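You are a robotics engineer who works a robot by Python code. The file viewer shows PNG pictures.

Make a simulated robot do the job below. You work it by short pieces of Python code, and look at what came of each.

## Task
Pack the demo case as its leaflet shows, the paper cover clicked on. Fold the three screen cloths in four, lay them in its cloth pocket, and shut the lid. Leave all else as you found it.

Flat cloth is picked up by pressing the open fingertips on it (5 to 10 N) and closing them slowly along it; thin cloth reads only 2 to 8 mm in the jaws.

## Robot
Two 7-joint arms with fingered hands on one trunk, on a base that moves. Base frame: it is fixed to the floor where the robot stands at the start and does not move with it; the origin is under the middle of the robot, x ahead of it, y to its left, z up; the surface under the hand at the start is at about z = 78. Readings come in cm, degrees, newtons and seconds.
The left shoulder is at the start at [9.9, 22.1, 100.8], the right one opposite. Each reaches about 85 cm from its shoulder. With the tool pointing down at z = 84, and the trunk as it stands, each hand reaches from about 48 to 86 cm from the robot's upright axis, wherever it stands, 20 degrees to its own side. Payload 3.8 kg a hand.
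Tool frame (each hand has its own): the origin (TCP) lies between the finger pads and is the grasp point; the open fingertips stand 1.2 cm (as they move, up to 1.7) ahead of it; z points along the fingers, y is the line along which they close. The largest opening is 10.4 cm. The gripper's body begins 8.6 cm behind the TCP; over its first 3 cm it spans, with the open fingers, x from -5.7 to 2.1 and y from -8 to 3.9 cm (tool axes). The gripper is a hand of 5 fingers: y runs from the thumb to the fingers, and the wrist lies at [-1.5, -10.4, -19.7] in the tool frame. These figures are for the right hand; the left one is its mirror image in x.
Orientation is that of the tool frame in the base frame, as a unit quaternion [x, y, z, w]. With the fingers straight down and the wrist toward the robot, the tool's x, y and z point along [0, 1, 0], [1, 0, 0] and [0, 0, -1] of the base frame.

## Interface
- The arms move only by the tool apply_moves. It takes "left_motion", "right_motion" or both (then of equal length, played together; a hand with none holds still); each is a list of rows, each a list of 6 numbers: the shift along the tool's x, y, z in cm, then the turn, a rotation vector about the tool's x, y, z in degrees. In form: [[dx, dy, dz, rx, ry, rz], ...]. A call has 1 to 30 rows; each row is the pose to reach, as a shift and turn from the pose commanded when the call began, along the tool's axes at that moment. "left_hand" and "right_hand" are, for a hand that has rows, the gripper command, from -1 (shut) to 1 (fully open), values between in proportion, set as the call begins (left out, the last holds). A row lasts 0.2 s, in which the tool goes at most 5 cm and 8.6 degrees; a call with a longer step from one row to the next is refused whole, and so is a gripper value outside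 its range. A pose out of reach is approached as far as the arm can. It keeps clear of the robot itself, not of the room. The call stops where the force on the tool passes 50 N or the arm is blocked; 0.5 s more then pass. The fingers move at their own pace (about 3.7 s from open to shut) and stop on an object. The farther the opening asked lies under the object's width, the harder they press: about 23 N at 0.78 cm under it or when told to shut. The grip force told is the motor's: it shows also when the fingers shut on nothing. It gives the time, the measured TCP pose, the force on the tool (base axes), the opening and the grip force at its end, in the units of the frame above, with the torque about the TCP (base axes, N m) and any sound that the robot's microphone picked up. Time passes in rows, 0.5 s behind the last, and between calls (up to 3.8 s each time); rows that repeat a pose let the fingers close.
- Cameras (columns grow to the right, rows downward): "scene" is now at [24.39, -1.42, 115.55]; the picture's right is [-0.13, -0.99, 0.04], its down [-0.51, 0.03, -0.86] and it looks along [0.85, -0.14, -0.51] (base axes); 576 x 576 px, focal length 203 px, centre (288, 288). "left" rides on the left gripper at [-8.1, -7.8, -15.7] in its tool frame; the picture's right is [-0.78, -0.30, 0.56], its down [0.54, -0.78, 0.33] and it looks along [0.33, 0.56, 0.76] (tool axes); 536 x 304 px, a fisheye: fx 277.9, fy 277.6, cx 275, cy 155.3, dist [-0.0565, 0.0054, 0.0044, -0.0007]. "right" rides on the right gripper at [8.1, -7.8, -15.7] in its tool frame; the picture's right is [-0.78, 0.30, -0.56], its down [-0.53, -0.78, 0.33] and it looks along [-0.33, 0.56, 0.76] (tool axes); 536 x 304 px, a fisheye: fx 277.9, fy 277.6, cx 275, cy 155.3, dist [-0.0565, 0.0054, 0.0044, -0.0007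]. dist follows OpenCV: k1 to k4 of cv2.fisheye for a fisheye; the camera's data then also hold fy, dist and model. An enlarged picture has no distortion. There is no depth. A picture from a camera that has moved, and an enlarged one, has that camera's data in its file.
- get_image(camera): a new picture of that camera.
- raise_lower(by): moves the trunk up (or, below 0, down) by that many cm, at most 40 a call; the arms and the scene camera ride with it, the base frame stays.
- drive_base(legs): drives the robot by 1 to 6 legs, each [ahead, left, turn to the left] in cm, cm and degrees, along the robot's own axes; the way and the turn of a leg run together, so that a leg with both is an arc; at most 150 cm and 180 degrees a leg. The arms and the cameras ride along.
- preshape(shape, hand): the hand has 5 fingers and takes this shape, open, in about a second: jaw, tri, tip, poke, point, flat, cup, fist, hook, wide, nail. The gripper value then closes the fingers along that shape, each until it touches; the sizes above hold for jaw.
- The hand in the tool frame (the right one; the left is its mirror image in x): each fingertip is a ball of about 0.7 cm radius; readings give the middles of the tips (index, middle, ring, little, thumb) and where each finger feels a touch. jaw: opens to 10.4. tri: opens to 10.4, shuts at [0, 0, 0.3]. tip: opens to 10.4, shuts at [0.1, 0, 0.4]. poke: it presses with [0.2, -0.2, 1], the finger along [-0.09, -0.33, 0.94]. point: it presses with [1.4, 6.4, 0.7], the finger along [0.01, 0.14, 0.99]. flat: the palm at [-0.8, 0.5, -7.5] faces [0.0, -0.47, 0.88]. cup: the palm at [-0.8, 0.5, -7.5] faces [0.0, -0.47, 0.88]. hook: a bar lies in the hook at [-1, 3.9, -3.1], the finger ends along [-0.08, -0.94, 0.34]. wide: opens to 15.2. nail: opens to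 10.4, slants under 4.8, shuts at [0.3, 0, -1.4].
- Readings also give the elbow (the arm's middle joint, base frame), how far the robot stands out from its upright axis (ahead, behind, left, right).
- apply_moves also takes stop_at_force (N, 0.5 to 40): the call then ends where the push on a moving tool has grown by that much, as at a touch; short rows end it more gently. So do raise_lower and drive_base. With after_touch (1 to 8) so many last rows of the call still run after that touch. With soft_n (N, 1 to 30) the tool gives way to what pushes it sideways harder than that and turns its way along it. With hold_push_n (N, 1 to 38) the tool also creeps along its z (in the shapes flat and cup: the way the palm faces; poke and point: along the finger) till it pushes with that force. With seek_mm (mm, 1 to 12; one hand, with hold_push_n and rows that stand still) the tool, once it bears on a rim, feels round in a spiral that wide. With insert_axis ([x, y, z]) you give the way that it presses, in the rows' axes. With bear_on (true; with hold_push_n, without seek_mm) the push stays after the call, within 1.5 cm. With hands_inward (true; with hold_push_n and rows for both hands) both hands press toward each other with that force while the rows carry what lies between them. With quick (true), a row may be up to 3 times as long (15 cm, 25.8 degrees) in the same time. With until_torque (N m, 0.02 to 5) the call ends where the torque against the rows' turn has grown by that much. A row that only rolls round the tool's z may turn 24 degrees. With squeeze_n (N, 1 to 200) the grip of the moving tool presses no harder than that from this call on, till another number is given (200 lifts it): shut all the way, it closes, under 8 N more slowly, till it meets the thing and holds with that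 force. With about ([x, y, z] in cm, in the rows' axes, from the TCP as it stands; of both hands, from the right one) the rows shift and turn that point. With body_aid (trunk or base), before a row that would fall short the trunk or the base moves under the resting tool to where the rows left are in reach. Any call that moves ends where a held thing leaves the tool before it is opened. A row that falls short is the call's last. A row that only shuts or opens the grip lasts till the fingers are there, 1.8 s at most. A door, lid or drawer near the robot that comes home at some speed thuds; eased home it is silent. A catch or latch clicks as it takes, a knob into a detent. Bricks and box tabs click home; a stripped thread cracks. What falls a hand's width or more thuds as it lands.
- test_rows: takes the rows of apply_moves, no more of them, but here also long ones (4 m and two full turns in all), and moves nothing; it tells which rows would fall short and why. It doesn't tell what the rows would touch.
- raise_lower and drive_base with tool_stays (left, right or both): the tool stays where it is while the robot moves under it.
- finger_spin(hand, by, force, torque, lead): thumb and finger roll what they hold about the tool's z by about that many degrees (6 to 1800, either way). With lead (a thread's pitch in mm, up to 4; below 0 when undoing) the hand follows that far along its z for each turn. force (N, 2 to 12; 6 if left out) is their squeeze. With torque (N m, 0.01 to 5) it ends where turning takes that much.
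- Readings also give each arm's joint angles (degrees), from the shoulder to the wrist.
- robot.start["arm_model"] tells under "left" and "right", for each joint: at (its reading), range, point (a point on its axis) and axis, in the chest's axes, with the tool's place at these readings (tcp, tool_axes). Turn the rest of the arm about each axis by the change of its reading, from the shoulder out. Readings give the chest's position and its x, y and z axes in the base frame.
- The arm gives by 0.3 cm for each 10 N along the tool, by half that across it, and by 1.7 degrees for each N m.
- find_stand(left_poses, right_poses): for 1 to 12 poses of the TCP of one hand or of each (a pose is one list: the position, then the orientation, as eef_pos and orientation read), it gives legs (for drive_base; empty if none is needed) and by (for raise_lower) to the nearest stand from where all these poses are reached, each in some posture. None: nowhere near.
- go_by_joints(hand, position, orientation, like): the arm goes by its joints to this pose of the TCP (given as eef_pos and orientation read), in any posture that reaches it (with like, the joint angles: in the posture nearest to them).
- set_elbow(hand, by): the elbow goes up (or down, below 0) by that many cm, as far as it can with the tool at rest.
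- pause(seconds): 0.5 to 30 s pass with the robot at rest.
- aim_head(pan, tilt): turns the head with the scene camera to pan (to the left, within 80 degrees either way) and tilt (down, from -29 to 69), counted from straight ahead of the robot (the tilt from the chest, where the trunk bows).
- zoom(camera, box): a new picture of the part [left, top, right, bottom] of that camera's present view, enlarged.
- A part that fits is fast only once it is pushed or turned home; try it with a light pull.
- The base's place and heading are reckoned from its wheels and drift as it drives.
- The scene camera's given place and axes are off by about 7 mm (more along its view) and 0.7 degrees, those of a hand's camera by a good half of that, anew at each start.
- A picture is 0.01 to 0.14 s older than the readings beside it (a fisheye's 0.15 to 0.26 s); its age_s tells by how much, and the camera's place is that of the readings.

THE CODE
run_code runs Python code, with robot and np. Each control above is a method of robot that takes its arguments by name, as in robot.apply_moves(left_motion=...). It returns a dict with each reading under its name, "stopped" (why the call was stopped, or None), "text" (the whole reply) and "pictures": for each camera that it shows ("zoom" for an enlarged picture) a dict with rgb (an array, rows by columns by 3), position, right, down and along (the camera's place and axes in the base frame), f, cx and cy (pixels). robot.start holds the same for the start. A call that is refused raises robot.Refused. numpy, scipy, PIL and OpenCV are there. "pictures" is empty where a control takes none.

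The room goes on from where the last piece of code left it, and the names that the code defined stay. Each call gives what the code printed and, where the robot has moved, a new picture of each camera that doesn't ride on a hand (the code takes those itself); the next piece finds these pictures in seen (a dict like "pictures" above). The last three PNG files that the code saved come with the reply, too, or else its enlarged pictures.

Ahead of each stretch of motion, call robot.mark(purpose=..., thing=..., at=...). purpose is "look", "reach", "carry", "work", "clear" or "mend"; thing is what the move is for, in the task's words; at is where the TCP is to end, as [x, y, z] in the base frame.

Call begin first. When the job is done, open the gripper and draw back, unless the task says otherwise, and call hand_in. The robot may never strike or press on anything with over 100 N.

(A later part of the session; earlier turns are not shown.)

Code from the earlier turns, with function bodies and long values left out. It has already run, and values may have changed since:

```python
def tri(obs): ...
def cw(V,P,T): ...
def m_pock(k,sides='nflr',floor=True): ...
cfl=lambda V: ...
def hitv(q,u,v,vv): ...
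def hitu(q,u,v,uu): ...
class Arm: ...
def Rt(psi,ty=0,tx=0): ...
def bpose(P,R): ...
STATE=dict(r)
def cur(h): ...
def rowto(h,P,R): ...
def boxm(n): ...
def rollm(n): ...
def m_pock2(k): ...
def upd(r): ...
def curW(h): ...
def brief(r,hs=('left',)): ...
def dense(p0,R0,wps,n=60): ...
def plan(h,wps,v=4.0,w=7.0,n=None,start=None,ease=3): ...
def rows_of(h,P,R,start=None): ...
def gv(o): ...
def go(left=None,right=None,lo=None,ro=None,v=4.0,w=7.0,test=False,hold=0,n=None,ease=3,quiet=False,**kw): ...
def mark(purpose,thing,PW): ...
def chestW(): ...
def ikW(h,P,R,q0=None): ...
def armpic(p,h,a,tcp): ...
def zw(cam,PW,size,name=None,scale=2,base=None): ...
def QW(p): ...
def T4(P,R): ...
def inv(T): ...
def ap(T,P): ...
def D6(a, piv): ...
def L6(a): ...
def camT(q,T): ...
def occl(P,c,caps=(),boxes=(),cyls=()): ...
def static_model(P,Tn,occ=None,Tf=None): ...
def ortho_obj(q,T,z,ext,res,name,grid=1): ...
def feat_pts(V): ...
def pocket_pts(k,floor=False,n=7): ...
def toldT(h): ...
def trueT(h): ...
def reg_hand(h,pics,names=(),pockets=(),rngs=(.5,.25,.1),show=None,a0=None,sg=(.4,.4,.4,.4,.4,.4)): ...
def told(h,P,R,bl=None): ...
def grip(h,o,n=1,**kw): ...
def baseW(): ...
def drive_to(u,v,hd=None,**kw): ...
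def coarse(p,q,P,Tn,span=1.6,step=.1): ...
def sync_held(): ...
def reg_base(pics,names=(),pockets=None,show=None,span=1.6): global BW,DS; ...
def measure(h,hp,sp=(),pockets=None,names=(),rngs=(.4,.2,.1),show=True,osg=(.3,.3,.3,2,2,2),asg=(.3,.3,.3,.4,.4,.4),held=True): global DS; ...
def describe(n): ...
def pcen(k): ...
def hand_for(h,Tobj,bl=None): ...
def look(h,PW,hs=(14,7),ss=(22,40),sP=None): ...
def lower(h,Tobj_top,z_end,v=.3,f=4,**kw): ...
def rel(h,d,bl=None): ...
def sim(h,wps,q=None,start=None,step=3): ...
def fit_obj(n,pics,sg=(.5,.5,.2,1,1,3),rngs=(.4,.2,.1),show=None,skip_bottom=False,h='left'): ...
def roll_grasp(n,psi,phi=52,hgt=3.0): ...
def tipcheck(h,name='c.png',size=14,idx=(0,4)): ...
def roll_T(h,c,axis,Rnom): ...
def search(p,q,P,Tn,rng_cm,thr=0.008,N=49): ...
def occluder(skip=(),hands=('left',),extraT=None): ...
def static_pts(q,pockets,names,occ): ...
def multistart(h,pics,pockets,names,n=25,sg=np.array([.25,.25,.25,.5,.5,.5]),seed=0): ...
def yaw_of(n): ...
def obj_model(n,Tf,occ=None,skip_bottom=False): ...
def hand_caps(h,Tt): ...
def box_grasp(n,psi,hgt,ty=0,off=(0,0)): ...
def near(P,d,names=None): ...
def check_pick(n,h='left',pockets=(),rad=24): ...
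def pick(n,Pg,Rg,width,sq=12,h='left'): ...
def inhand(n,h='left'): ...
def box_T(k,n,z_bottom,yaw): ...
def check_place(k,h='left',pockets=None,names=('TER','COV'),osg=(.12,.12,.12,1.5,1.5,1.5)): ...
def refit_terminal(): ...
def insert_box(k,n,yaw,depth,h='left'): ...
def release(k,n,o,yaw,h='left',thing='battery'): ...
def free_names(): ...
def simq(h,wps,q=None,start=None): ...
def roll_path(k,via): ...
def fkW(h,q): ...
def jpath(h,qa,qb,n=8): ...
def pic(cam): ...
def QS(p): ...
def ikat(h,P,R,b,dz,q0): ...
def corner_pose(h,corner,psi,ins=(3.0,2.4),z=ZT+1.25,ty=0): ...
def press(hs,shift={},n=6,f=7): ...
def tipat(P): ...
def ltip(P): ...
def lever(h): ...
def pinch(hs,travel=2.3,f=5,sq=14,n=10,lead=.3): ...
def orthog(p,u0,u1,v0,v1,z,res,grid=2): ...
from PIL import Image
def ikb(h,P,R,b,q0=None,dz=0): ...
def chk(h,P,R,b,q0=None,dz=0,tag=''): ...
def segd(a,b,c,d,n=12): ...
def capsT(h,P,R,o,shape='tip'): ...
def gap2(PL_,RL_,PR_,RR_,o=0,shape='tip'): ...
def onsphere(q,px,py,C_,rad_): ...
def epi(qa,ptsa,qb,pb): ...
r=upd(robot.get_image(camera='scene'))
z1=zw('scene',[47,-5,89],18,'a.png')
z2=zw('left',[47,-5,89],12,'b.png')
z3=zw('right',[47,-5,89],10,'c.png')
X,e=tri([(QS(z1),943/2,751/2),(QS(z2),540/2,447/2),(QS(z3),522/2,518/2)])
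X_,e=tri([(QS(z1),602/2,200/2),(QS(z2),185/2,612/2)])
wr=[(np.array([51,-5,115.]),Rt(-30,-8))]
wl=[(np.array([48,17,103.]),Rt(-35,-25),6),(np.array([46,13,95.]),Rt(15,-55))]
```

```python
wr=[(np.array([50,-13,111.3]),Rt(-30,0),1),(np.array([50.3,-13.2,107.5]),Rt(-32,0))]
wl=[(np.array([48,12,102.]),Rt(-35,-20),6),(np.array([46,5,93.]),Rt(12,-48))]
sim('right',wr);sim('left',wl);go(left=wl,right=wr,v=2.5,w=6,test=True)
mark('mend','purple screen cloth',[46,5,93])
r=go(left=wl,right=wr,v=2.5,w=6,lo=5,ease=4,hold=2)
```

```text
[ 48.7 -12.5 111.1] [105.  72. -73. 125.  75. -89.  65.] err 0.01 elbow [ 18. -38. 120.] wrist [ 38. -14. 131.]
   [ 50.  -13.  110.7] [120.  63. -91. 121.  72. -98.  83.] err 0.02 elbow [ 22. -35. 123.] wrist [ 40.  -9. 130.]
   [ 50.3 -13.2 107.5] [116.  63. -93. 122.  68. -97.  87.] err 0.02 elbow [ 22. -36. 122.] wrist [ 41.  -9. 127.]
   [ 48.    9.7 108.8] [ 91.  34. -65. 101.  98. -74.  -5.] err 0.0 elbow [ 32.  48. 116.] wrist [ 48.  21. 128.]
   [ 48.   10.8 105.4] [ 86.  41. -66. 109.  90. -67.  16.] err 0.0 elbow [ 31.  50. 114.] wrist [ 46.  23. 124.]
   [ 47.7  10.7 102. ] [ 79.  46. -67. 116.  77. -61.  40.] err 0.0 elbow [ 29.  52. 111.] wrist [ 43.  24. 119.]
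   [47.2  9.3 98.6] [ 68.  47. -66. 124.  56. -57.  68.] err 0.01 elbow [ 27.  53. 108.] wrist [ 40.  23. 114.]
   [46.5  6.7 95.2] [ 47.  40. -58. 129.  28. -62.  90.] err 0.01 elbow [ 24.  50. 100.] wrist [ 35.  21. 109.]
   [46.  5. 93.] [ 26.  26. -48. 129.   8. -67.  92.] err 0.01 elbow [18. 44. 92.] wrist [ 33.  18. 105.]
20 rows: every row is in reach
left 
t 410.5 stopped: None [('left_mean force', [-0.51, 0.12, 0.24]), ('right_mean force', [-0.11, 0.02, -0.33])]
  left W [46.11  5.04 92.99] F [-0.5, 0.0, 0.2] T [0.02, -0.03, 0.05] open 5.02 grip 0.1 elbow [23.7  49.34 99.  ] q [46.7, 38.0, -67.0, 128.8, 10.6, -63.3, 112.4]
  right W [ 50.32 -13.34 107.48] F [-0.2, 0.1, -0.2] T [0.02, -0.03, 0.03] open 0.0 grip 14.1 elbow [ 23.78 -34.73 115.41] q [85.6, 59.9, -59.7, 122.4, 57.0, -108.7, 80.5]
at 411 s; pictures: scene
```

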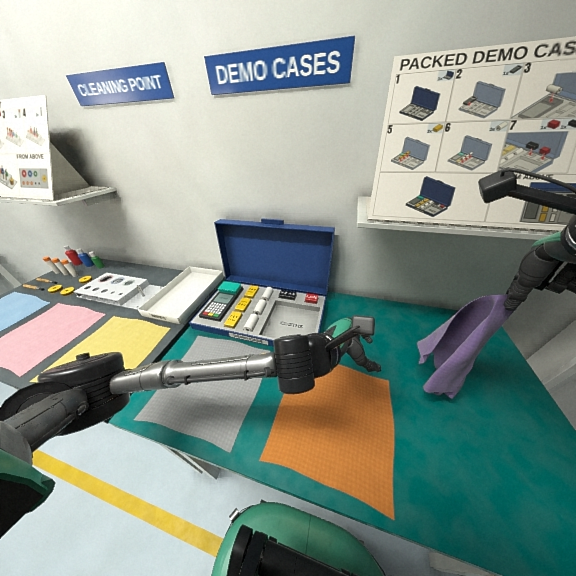

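```python
z1=zw('scene',[48,-8,90],30,'a.png');z2=zw('left',[48,-7,89],18,'b.png');z3=zw('right',[48,-8,89],14,'c.png')
```

```text
at 412 s; pictures: a.png, b.png, c.png
```

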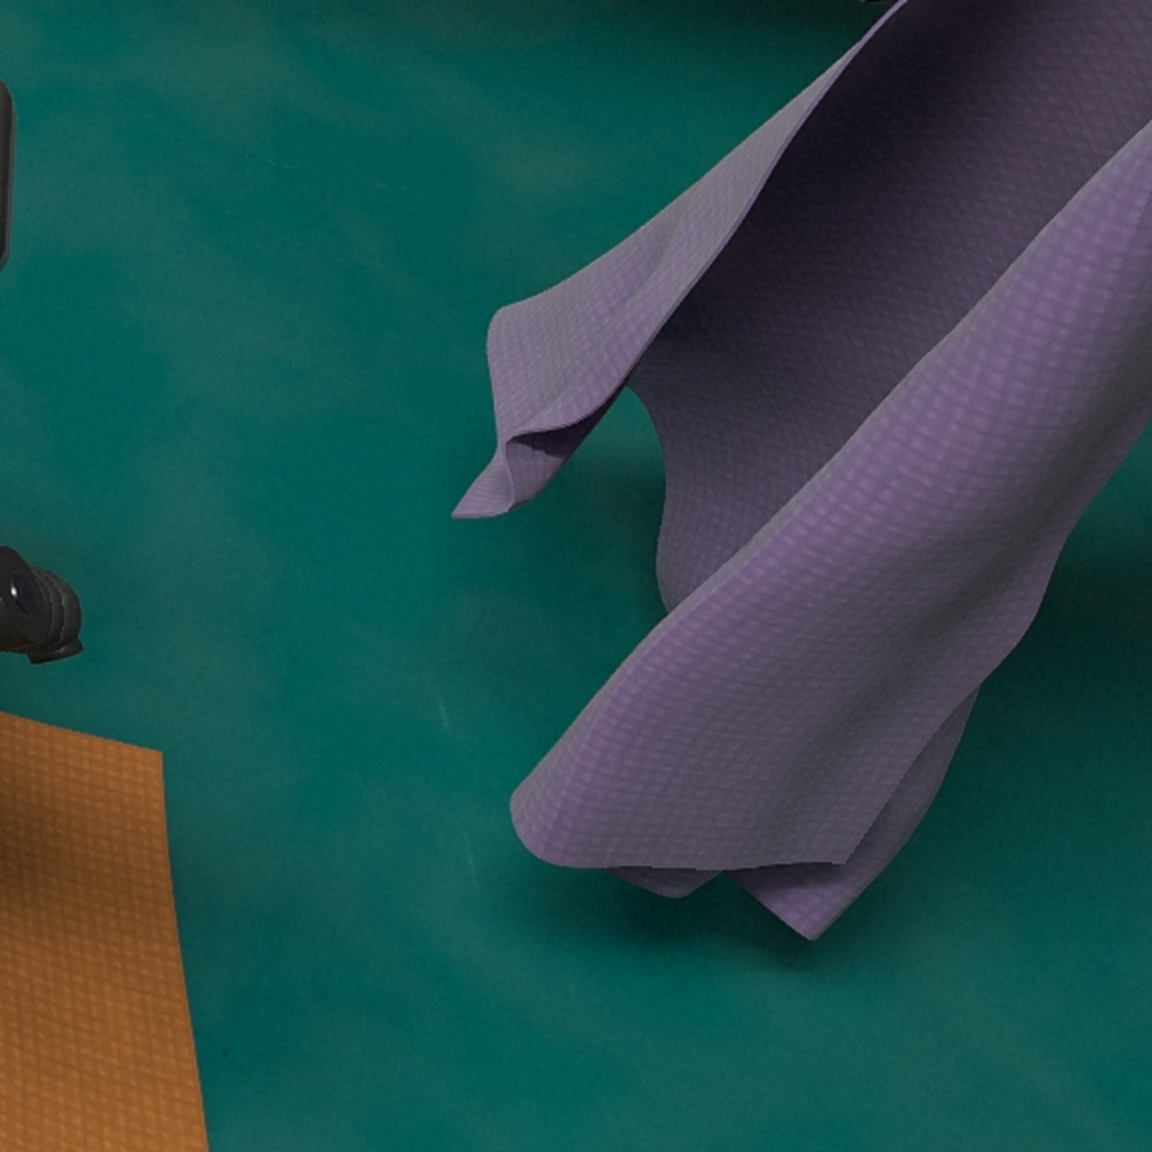

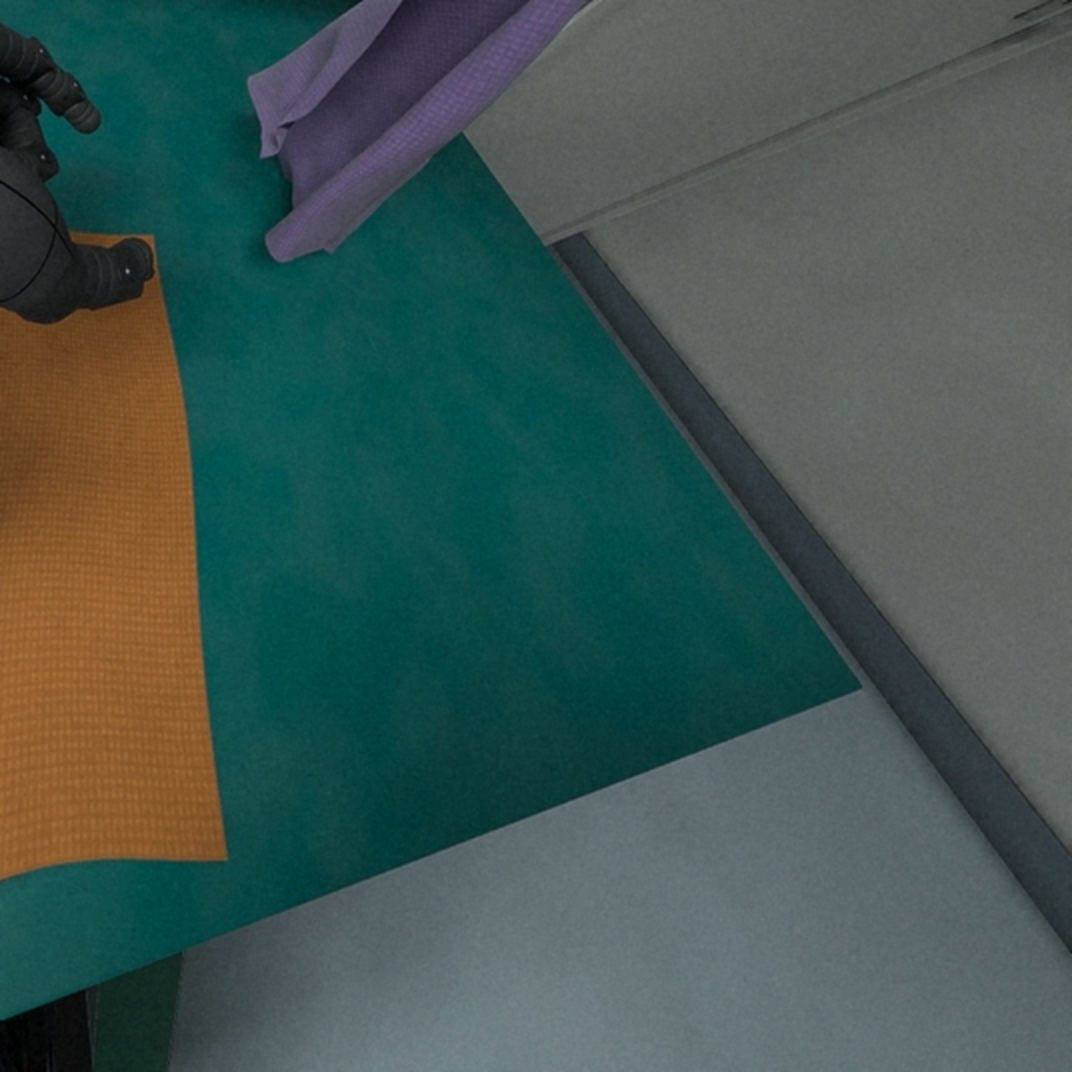

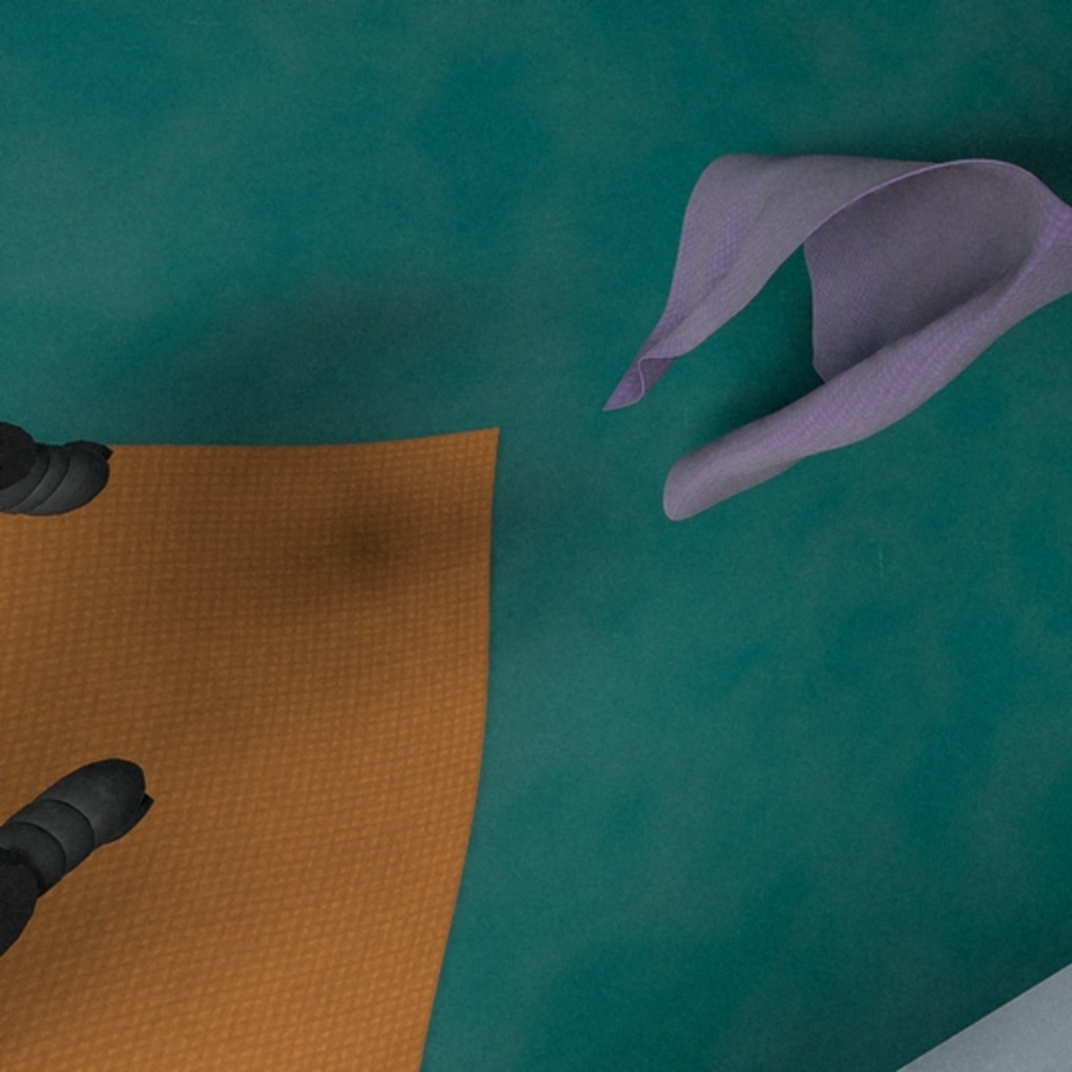

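```python
qa,qb,qc=QS(z1),QS(z2),QS(z3)
Xc,e=tri([(qa,452/2,517/2),(qb,260/2,158/2),(qc,603/2,410/2)]);print(Xc,e)
print(tri([(qa,452/2,517/2),(qb,260/2,158/2)]))
Xk,e=tri([(qa,506/2,443/2),(qb,279/2,127/2),(qc,641/2,360/2)]);print('kink',Xk,e)
Xf,e=tri([(qa,494/2,318/2),(qb,247/2,79/2),(qc,718/2,157/2)]);print('fold',Xf,e)
Xn,e=tri([(qa,515/2,815/2),(qb,272/2,255/2),(qc,668/2,510/2)]);print('near fold',Xn,e)
z4=zw('left',Xc+[1,-1,0],8,'a.png');z5=zw('scene',Xc+[1,-1,0],12,'b.png')
for psi,ty in [(30,-50),(40,-50),(45,-60),(35,-70)]:
    chk('left',Xc+[1.5,-1,0.3],Rt(psi,ty),baseW(),tag=f'{psi} {ty}')
```

```text
[49.57 -5.16 89.77] [0.11892697023592447, 0.007358792752322055, 0.12590337758200462]
(array([49.36, -4.89, 90.11]), [0.005249962641546922, 0.005249962641559036])
kink [50.82 -6.06 91.  ] [0.1654615803831368, 0.06900788609851147, 0.11178848054439917]
fold [58.91 -9.28 85.94] [0.30400652579352205, 0.11648947474771486, 0.23175057740734553]
near fold [46.07 -7.47 84.72] [0.34252035542894327, 0.18725032006360848, 0.32890436632604]
30 -50 l [51.1 -6.2 90.1] [ 29.  -2. -58. 101. -23. -72. 110.] err 0.01 m 21 elb [20. 30. 91.] wr [ 34.   3. 102.] d 44
40 -50 l [51.1 -6.2 90.1] [ 28.  -7. -59.  97. -33. -79. 116.] err 0.01 m 16 elb [19. 27. 91.] wr [ 33.  -1. 102.] d 45
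45 -60 l [51.1 -6.2 90.1] [ 21.  -8. -58.  96. -46. -71. 127.] err 0.02 m 15 elb [15. 27. 90.] wr [31. -1. 99.] d 46
35 -70 l [51.1 -6.2 90.1] [ 13.  -4. -52. 100. -47. -48. 126.] err 0.02 m 19 elb [12. 29. 89.] wr [32.  3. 95.] d 45
at 412 s; pictures: a.png, b.png
```

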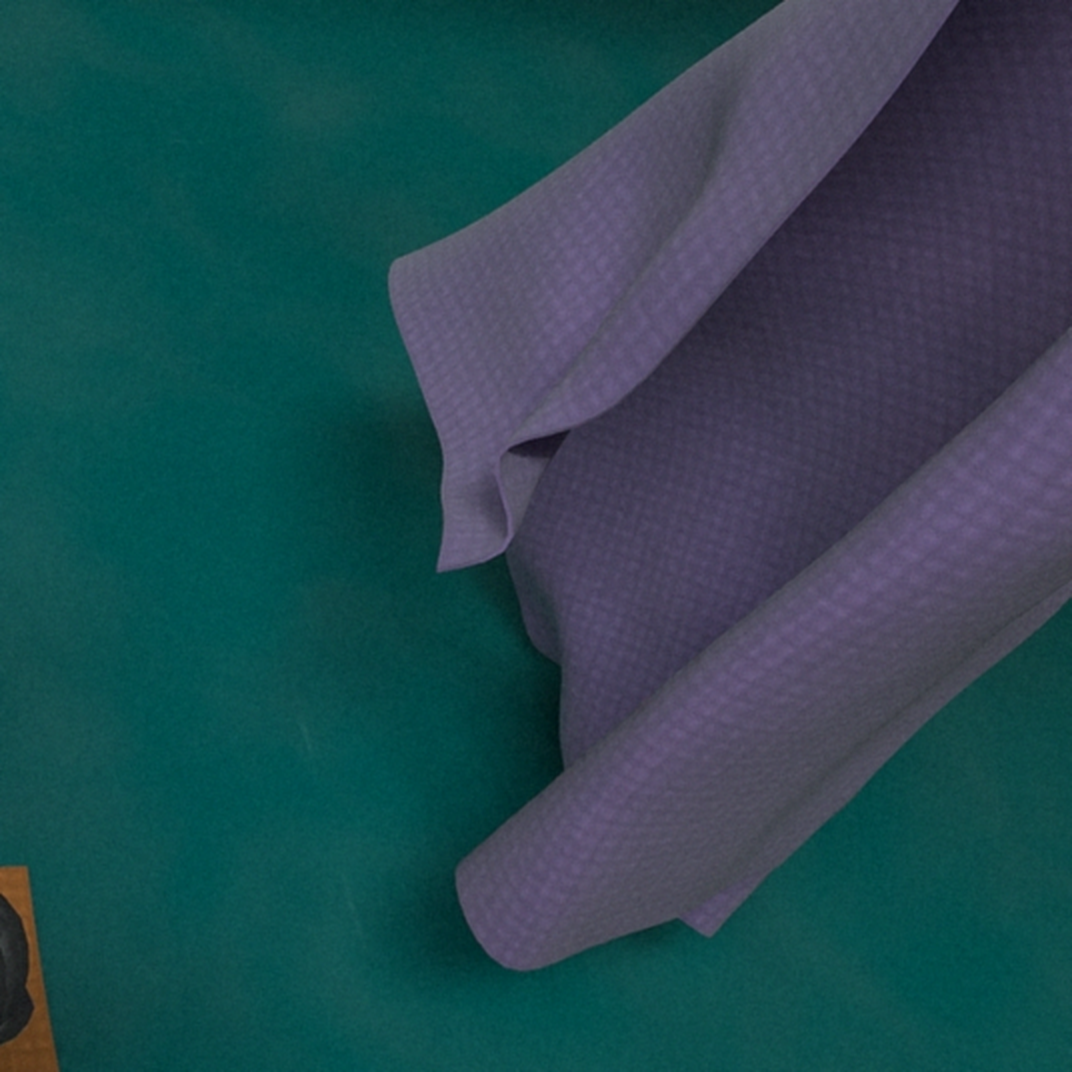

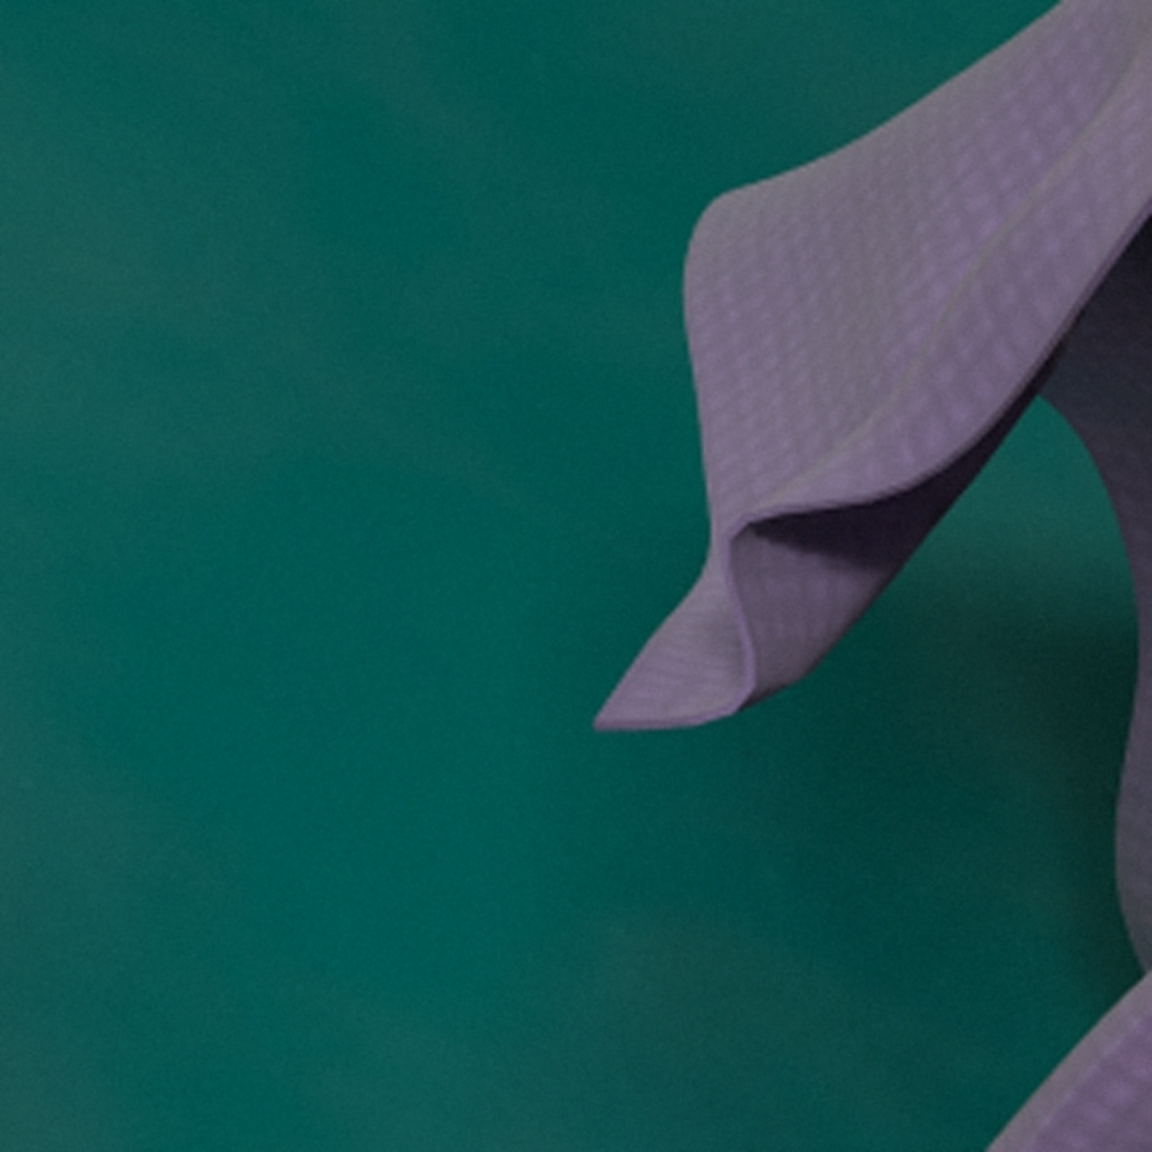

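```python
Rg=Rt(38,-58);Tg=np.array([51.1,-5.95,89.9]);Pg=Tg-.35*Rg[:,2]
wl=[told('left',Pg-5*Rg[:,2],Rg,2),told('left',Pg,Rg)]
sim('left',wl);go(left=wl,v=2.2,test=True)
mark('mend','purple screen cloth',Pg)
r=go(left=wl,v=2.2,lo=3.6,hold=2)
z4=zw('left',Tg,8,'a.png');z5=zw('scene',Tg,14,'b.png');z6=zw('right',Tg,9,'c.png')
```

```text
[47.2  1.3 92.7] [ 17.  10. -50. 123. -17. -69.  98.] err 0.01 elbow [14. 37. 89.] wrist [ 31.  12. 103.]
   [50.1 -4.9 90.5] [ 19.  -4. -56. 104. -39. -68. 117.] err 0.01 elbow [15. 29. 89.] wrist [ 31.   3. 100.]
   [50.8 -5.8 89.8] [ 21.  -5. -56. 100. -39. -67. 119.] err 0.01 elbow [15. 29. 90.] wrist [32.  2. 99.]
9 rows: every row is in reach
left 
t 413.9 stopped: None [('left_mean force', [-0.81, 0.04, 0.25]), ('right_mean force', [-0.39, 0.1, -0.37])]
  left W [50.82 -5.75 89.74] F [-1.0, 0.2, 0.4] T [-0.01, -0.01, 0.0] open 3.48 grip 0.0 elbow [24.21 33.14 93.6 ] q [41.2, 4.9, -73.7, 100.1, -24.7, -77.9, 138.1]
at 414 s; pictures: scene, a.png, b.png, c.png
```

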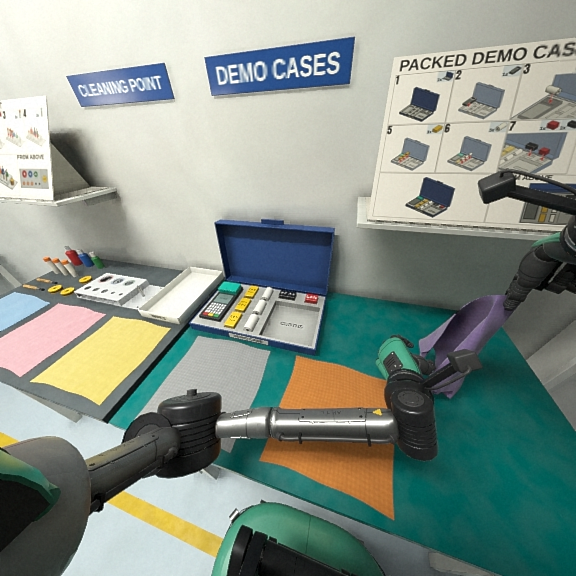

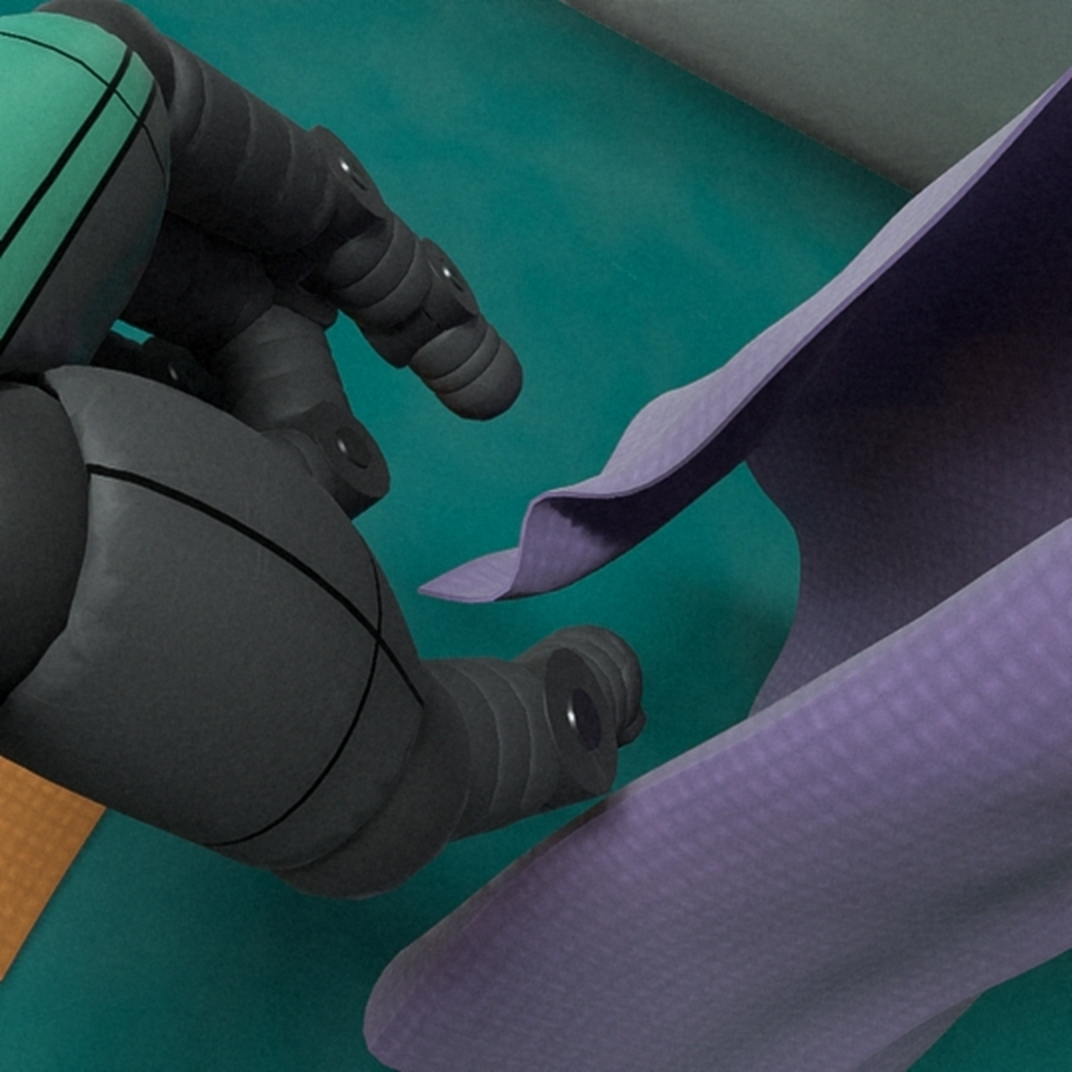

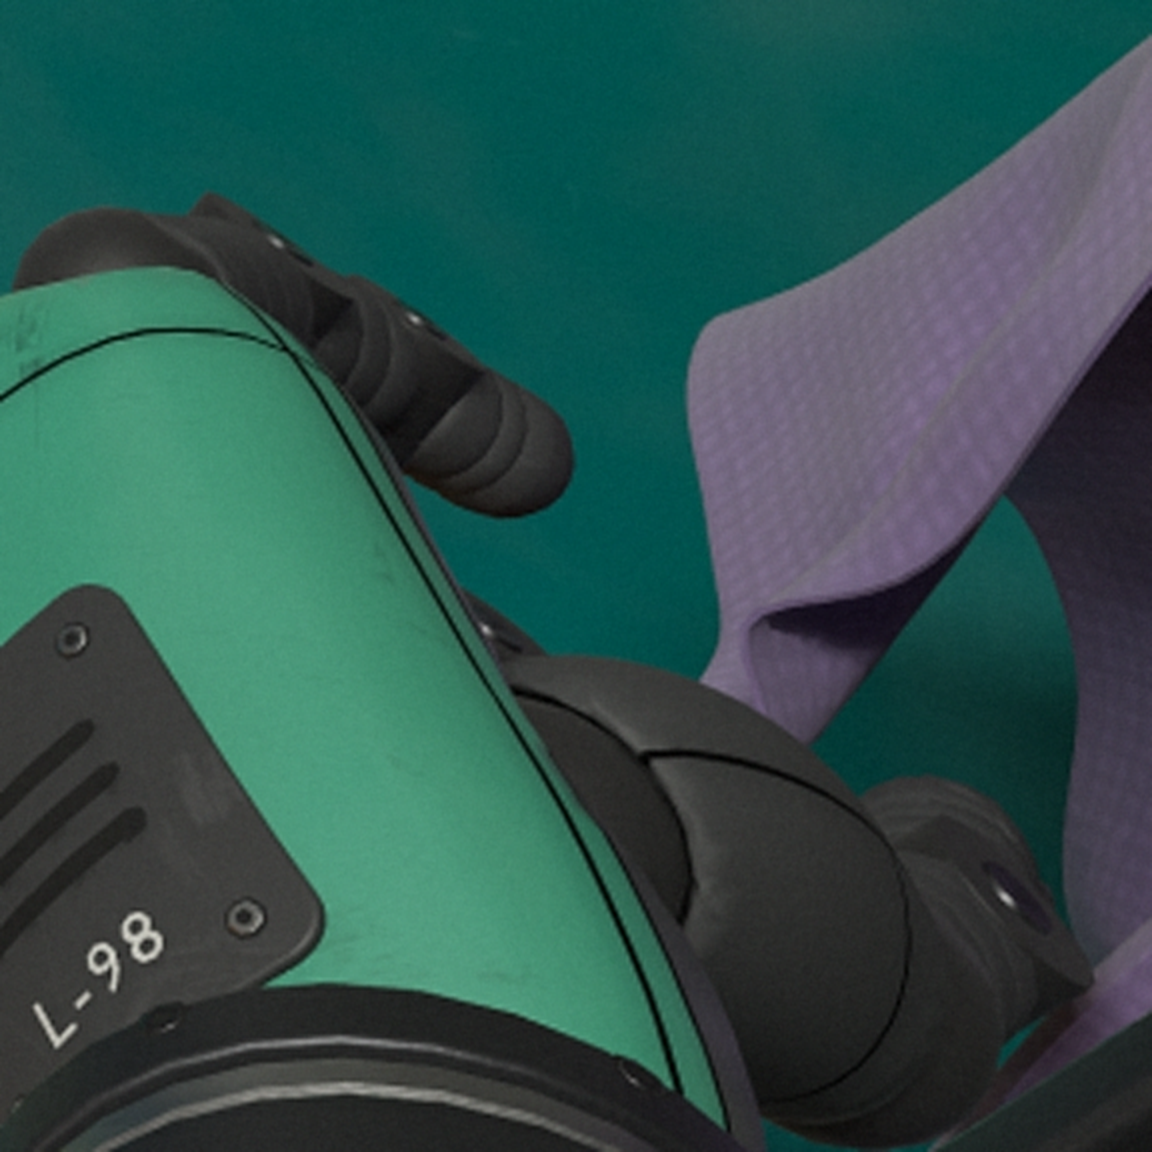

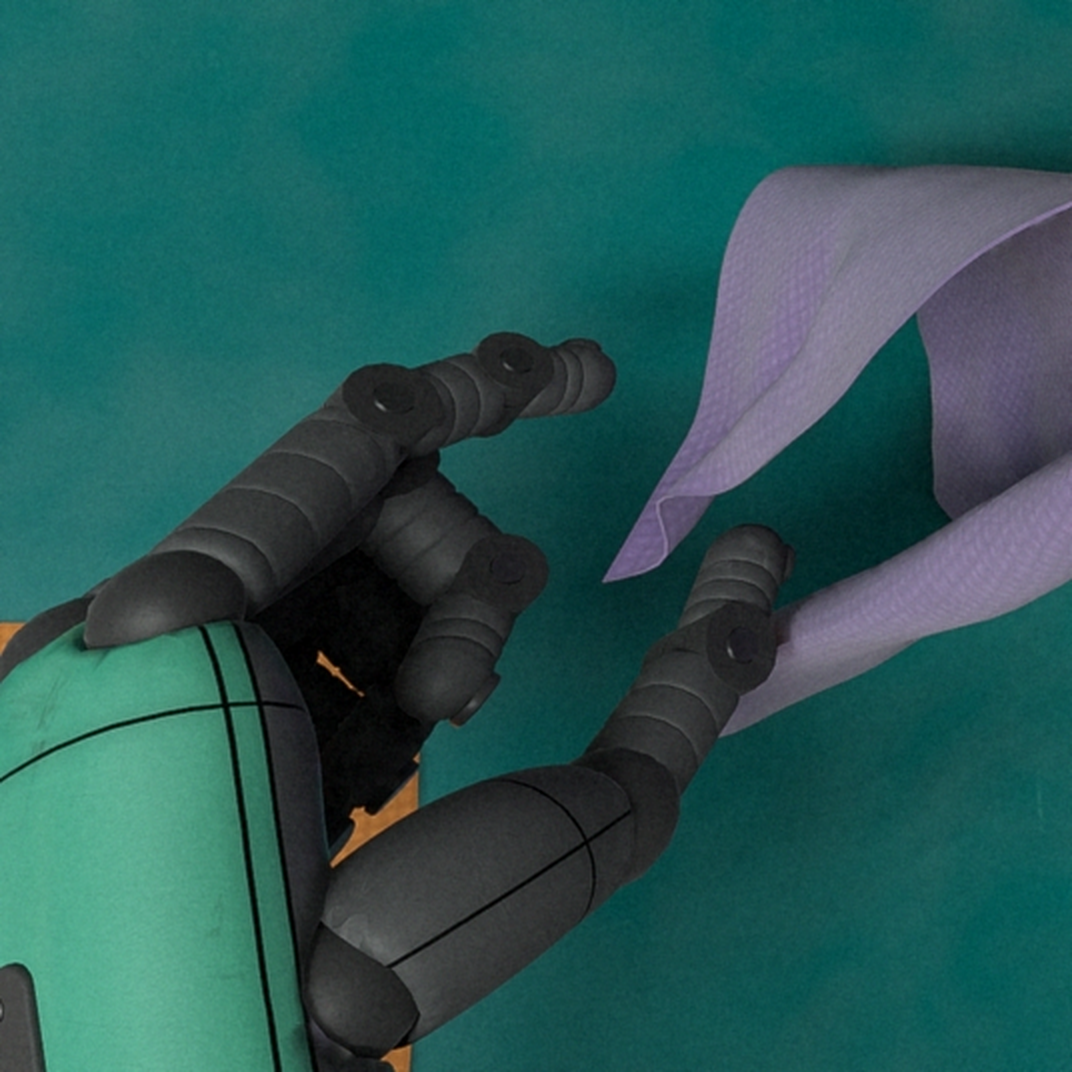

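```python
r=upd(robot.apply_moves(left_motion=[[0]*6],left_hand=-1,squeeze_n=10));brief(r,('left',));print(r['left_fingertips'])
wl=[(np.array([51,1,96.]),Rt(18,-38),6),(np.array([51,6,109.]),Rt(-6,-10))];wr=[(np.array([51,-14,109.]),Rt(6,10))]
PL=go(left=wl,right=wr,v=1.8,w=5,test=True)
print([round(float(x),1) for x in np.linalg.norm(PL['left'][0]-PL['right'][0],axis=1)])
print([float(gap2(PL['left'][0][i],PL['left'][1][i],PL['right'][0][i],PL['right'][1][i])[0]) for i in range(0,len(PL['left'][0]),2)])
z4=zw('left',Tg,8,'a.png')
```

```text
t 416.4 stopped: None [('left_mean force', [-0.92, 0.13, 0.45]), ('right_mean force', [-0.37, 0.08, -0.4])]
  left W [50.8  -5.73 89.72] F [-1.0, 0.0, 0.4] T [-0.01, 0.0, 0.02] open 0.0 grip 9.6 elbow [24.21 33.14 93.6 ] q [41.2, 5.0, -73.7, 100.1, -24.7, -77.9, 138.1]
[[-0.42, 0.54, 0.52], [0.9, -0.4, -5.13], [2.49, -0.74, -5.91], [3.56, -0.88, -6.68], [0.03, -0.99, 0.33]]
16 rows: every row is in reach
left 
[19.2, 19.0, 18.8, 18.6, 18.6, 18.5, 18.4, 18.3, 18.3, 18.3, 18.4, 18.6, 18.9, 19.4, 19.8, 20.0]
[9.0, 9.0, 8.7, 6.5, 4.8, 3.8, 3.8, 4.6]
at 417 s; pictures: scene, a.png
```

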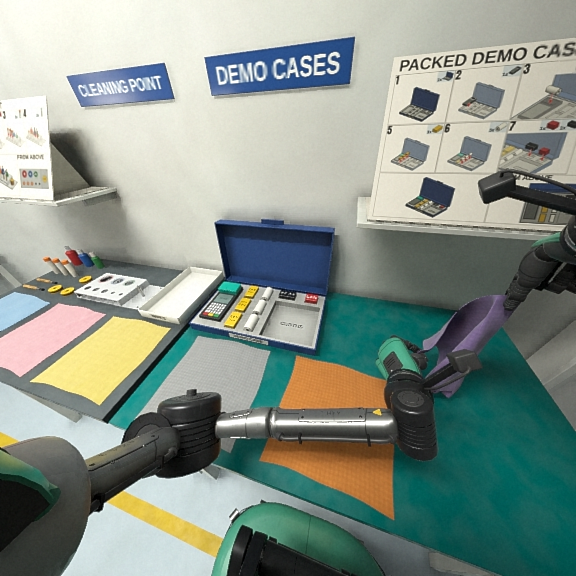

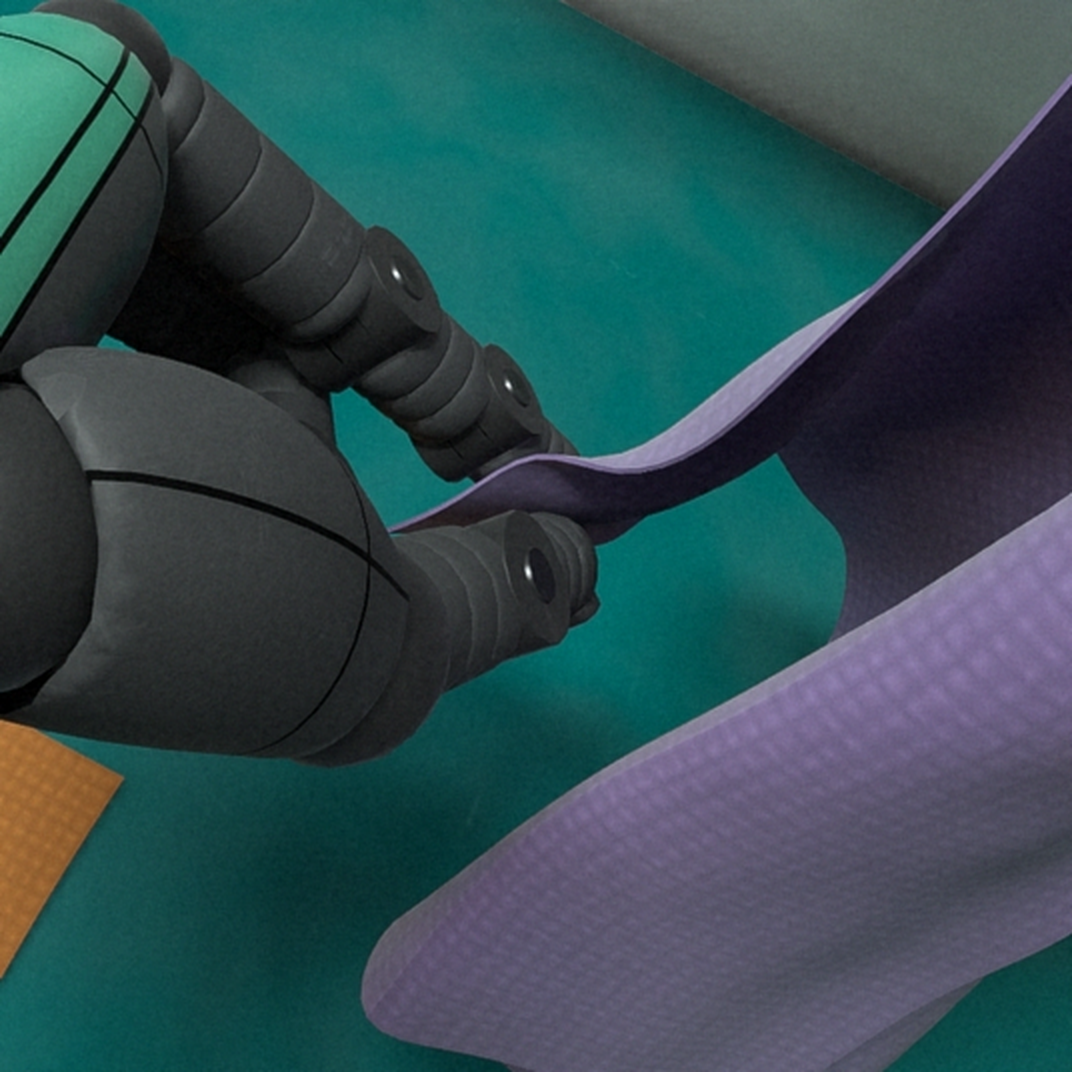

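```python
mark('mend','purple screen cloth',[51,6,109])
r=go(left=wl,right=wr,v=1.8,w=5,hold=2);print(r['left_fingertips'],r['right_fingertips'])
z1=zw('scene',[51,-4,98],44,'a.png');Image.fromarray(pic('left')['rgb']).resize((1072,608),Image.LANCZOS).save('b.png');Image.fromarray(pic('right')['rgb']).resize((1072,608),Image.LANCZOS).save('c.png')
```

```text
t 421.2 stopped: None [('left_mean force', [-0.21, 0.17, -0.08]), ('right_mean force', [-0.35, 0.09, -0.22])]
  left W [ 50.96   5.97 109.05] F [-0.1, 0.1, -0.2] T [-0.02, -0.03, 0.0] open 0.0 grip 9.7 elbow [ 34.84  38.91 110.39] q [79.4, 15.3, -54.4, 106.7, 45.9, -102.4, 66.0]
  right W [ 51.05 -13.95 109.05] F [-0.5, 0.1, -0.2] T [0.01, -0.07, -0.05] open 0.0 grip 13.8 elbow [ 16.78 -38.34 115.91] q [77.7, 74.9, -49.9, 118.0, 81.4, -76.2, 39.1]
[[-0.42, 0.54, 0.52], [0.96, -0.14, -5.9], [2.53, -0.39, -6.43], [3.68, -0.51, -7.13], [-0.06, -0.86, 0.22]] [[0.18, 0.62, 0.49], [-0.89, -0.2, -5.95], [-2.51, -0.34, -6.61], [-3.7, -0.66, -7.04], [-0.31, -0.43, 0.43]]
at 423 s; pictures: scene, a.png, b.png, c.png
```

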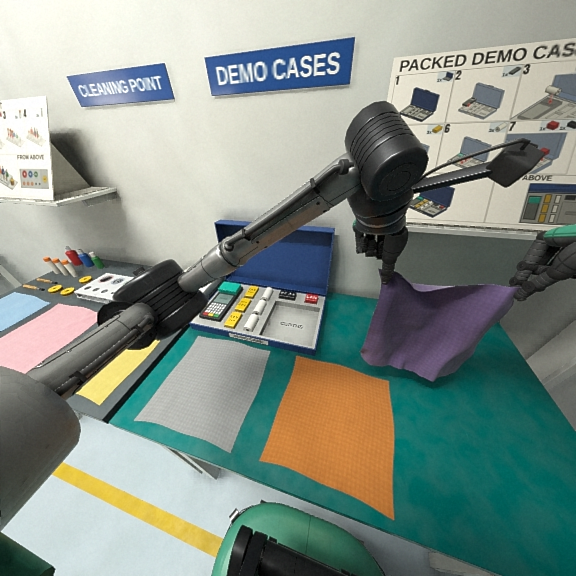

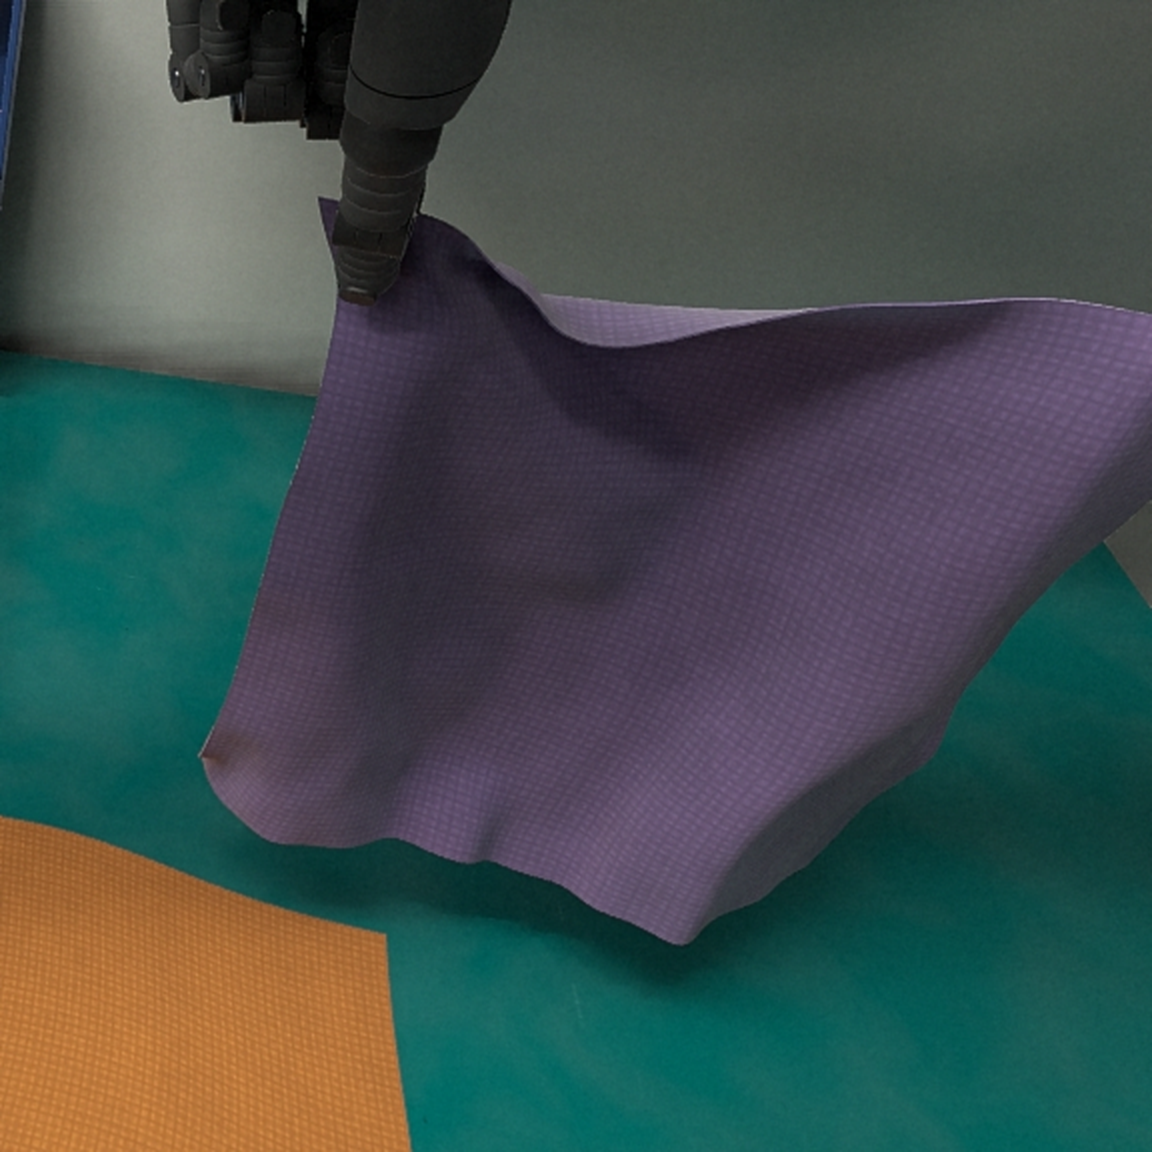

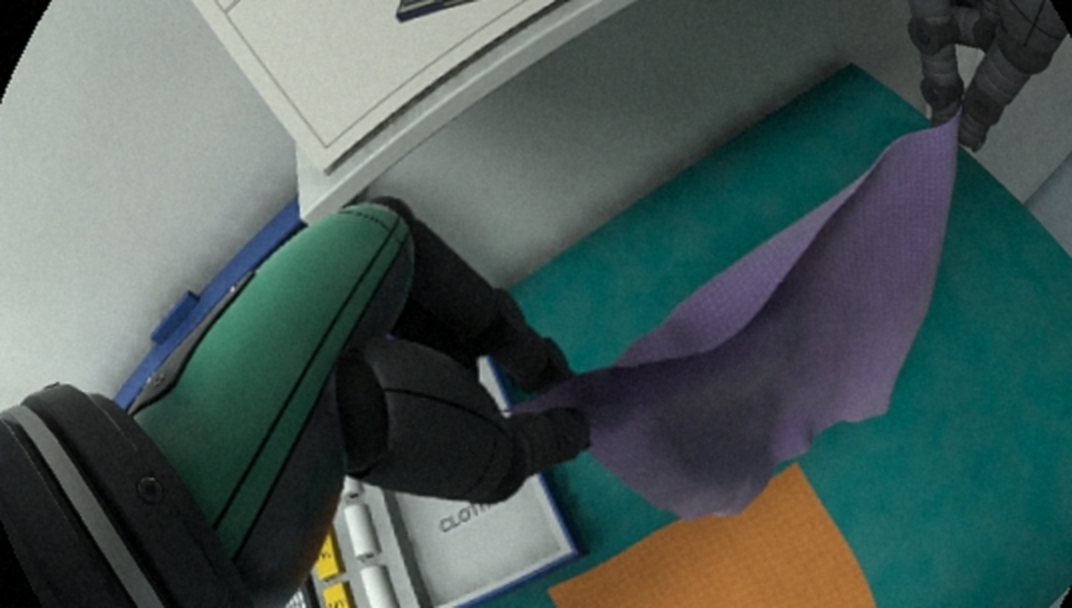

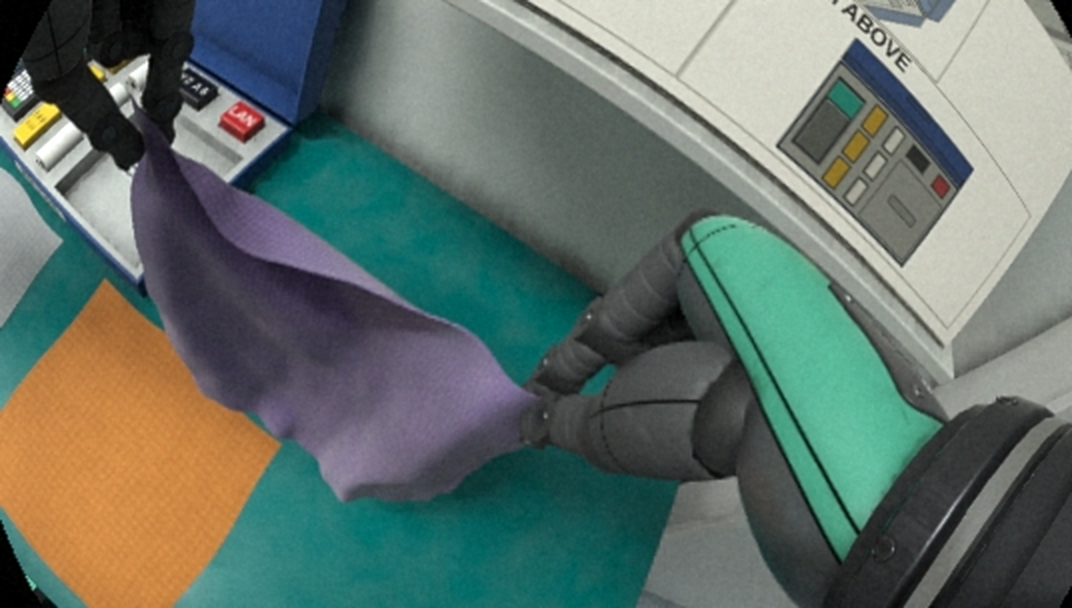

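```python
z1=zw('scene',[51,-13,109],12,'a.png');z2=zw('left',[51,-13,109],9,'b.png');z3=zw('scene',[51,-8,97],50,'c.png')
```

```text
at 430 s; pictures: a.png, b.png, c.png
```

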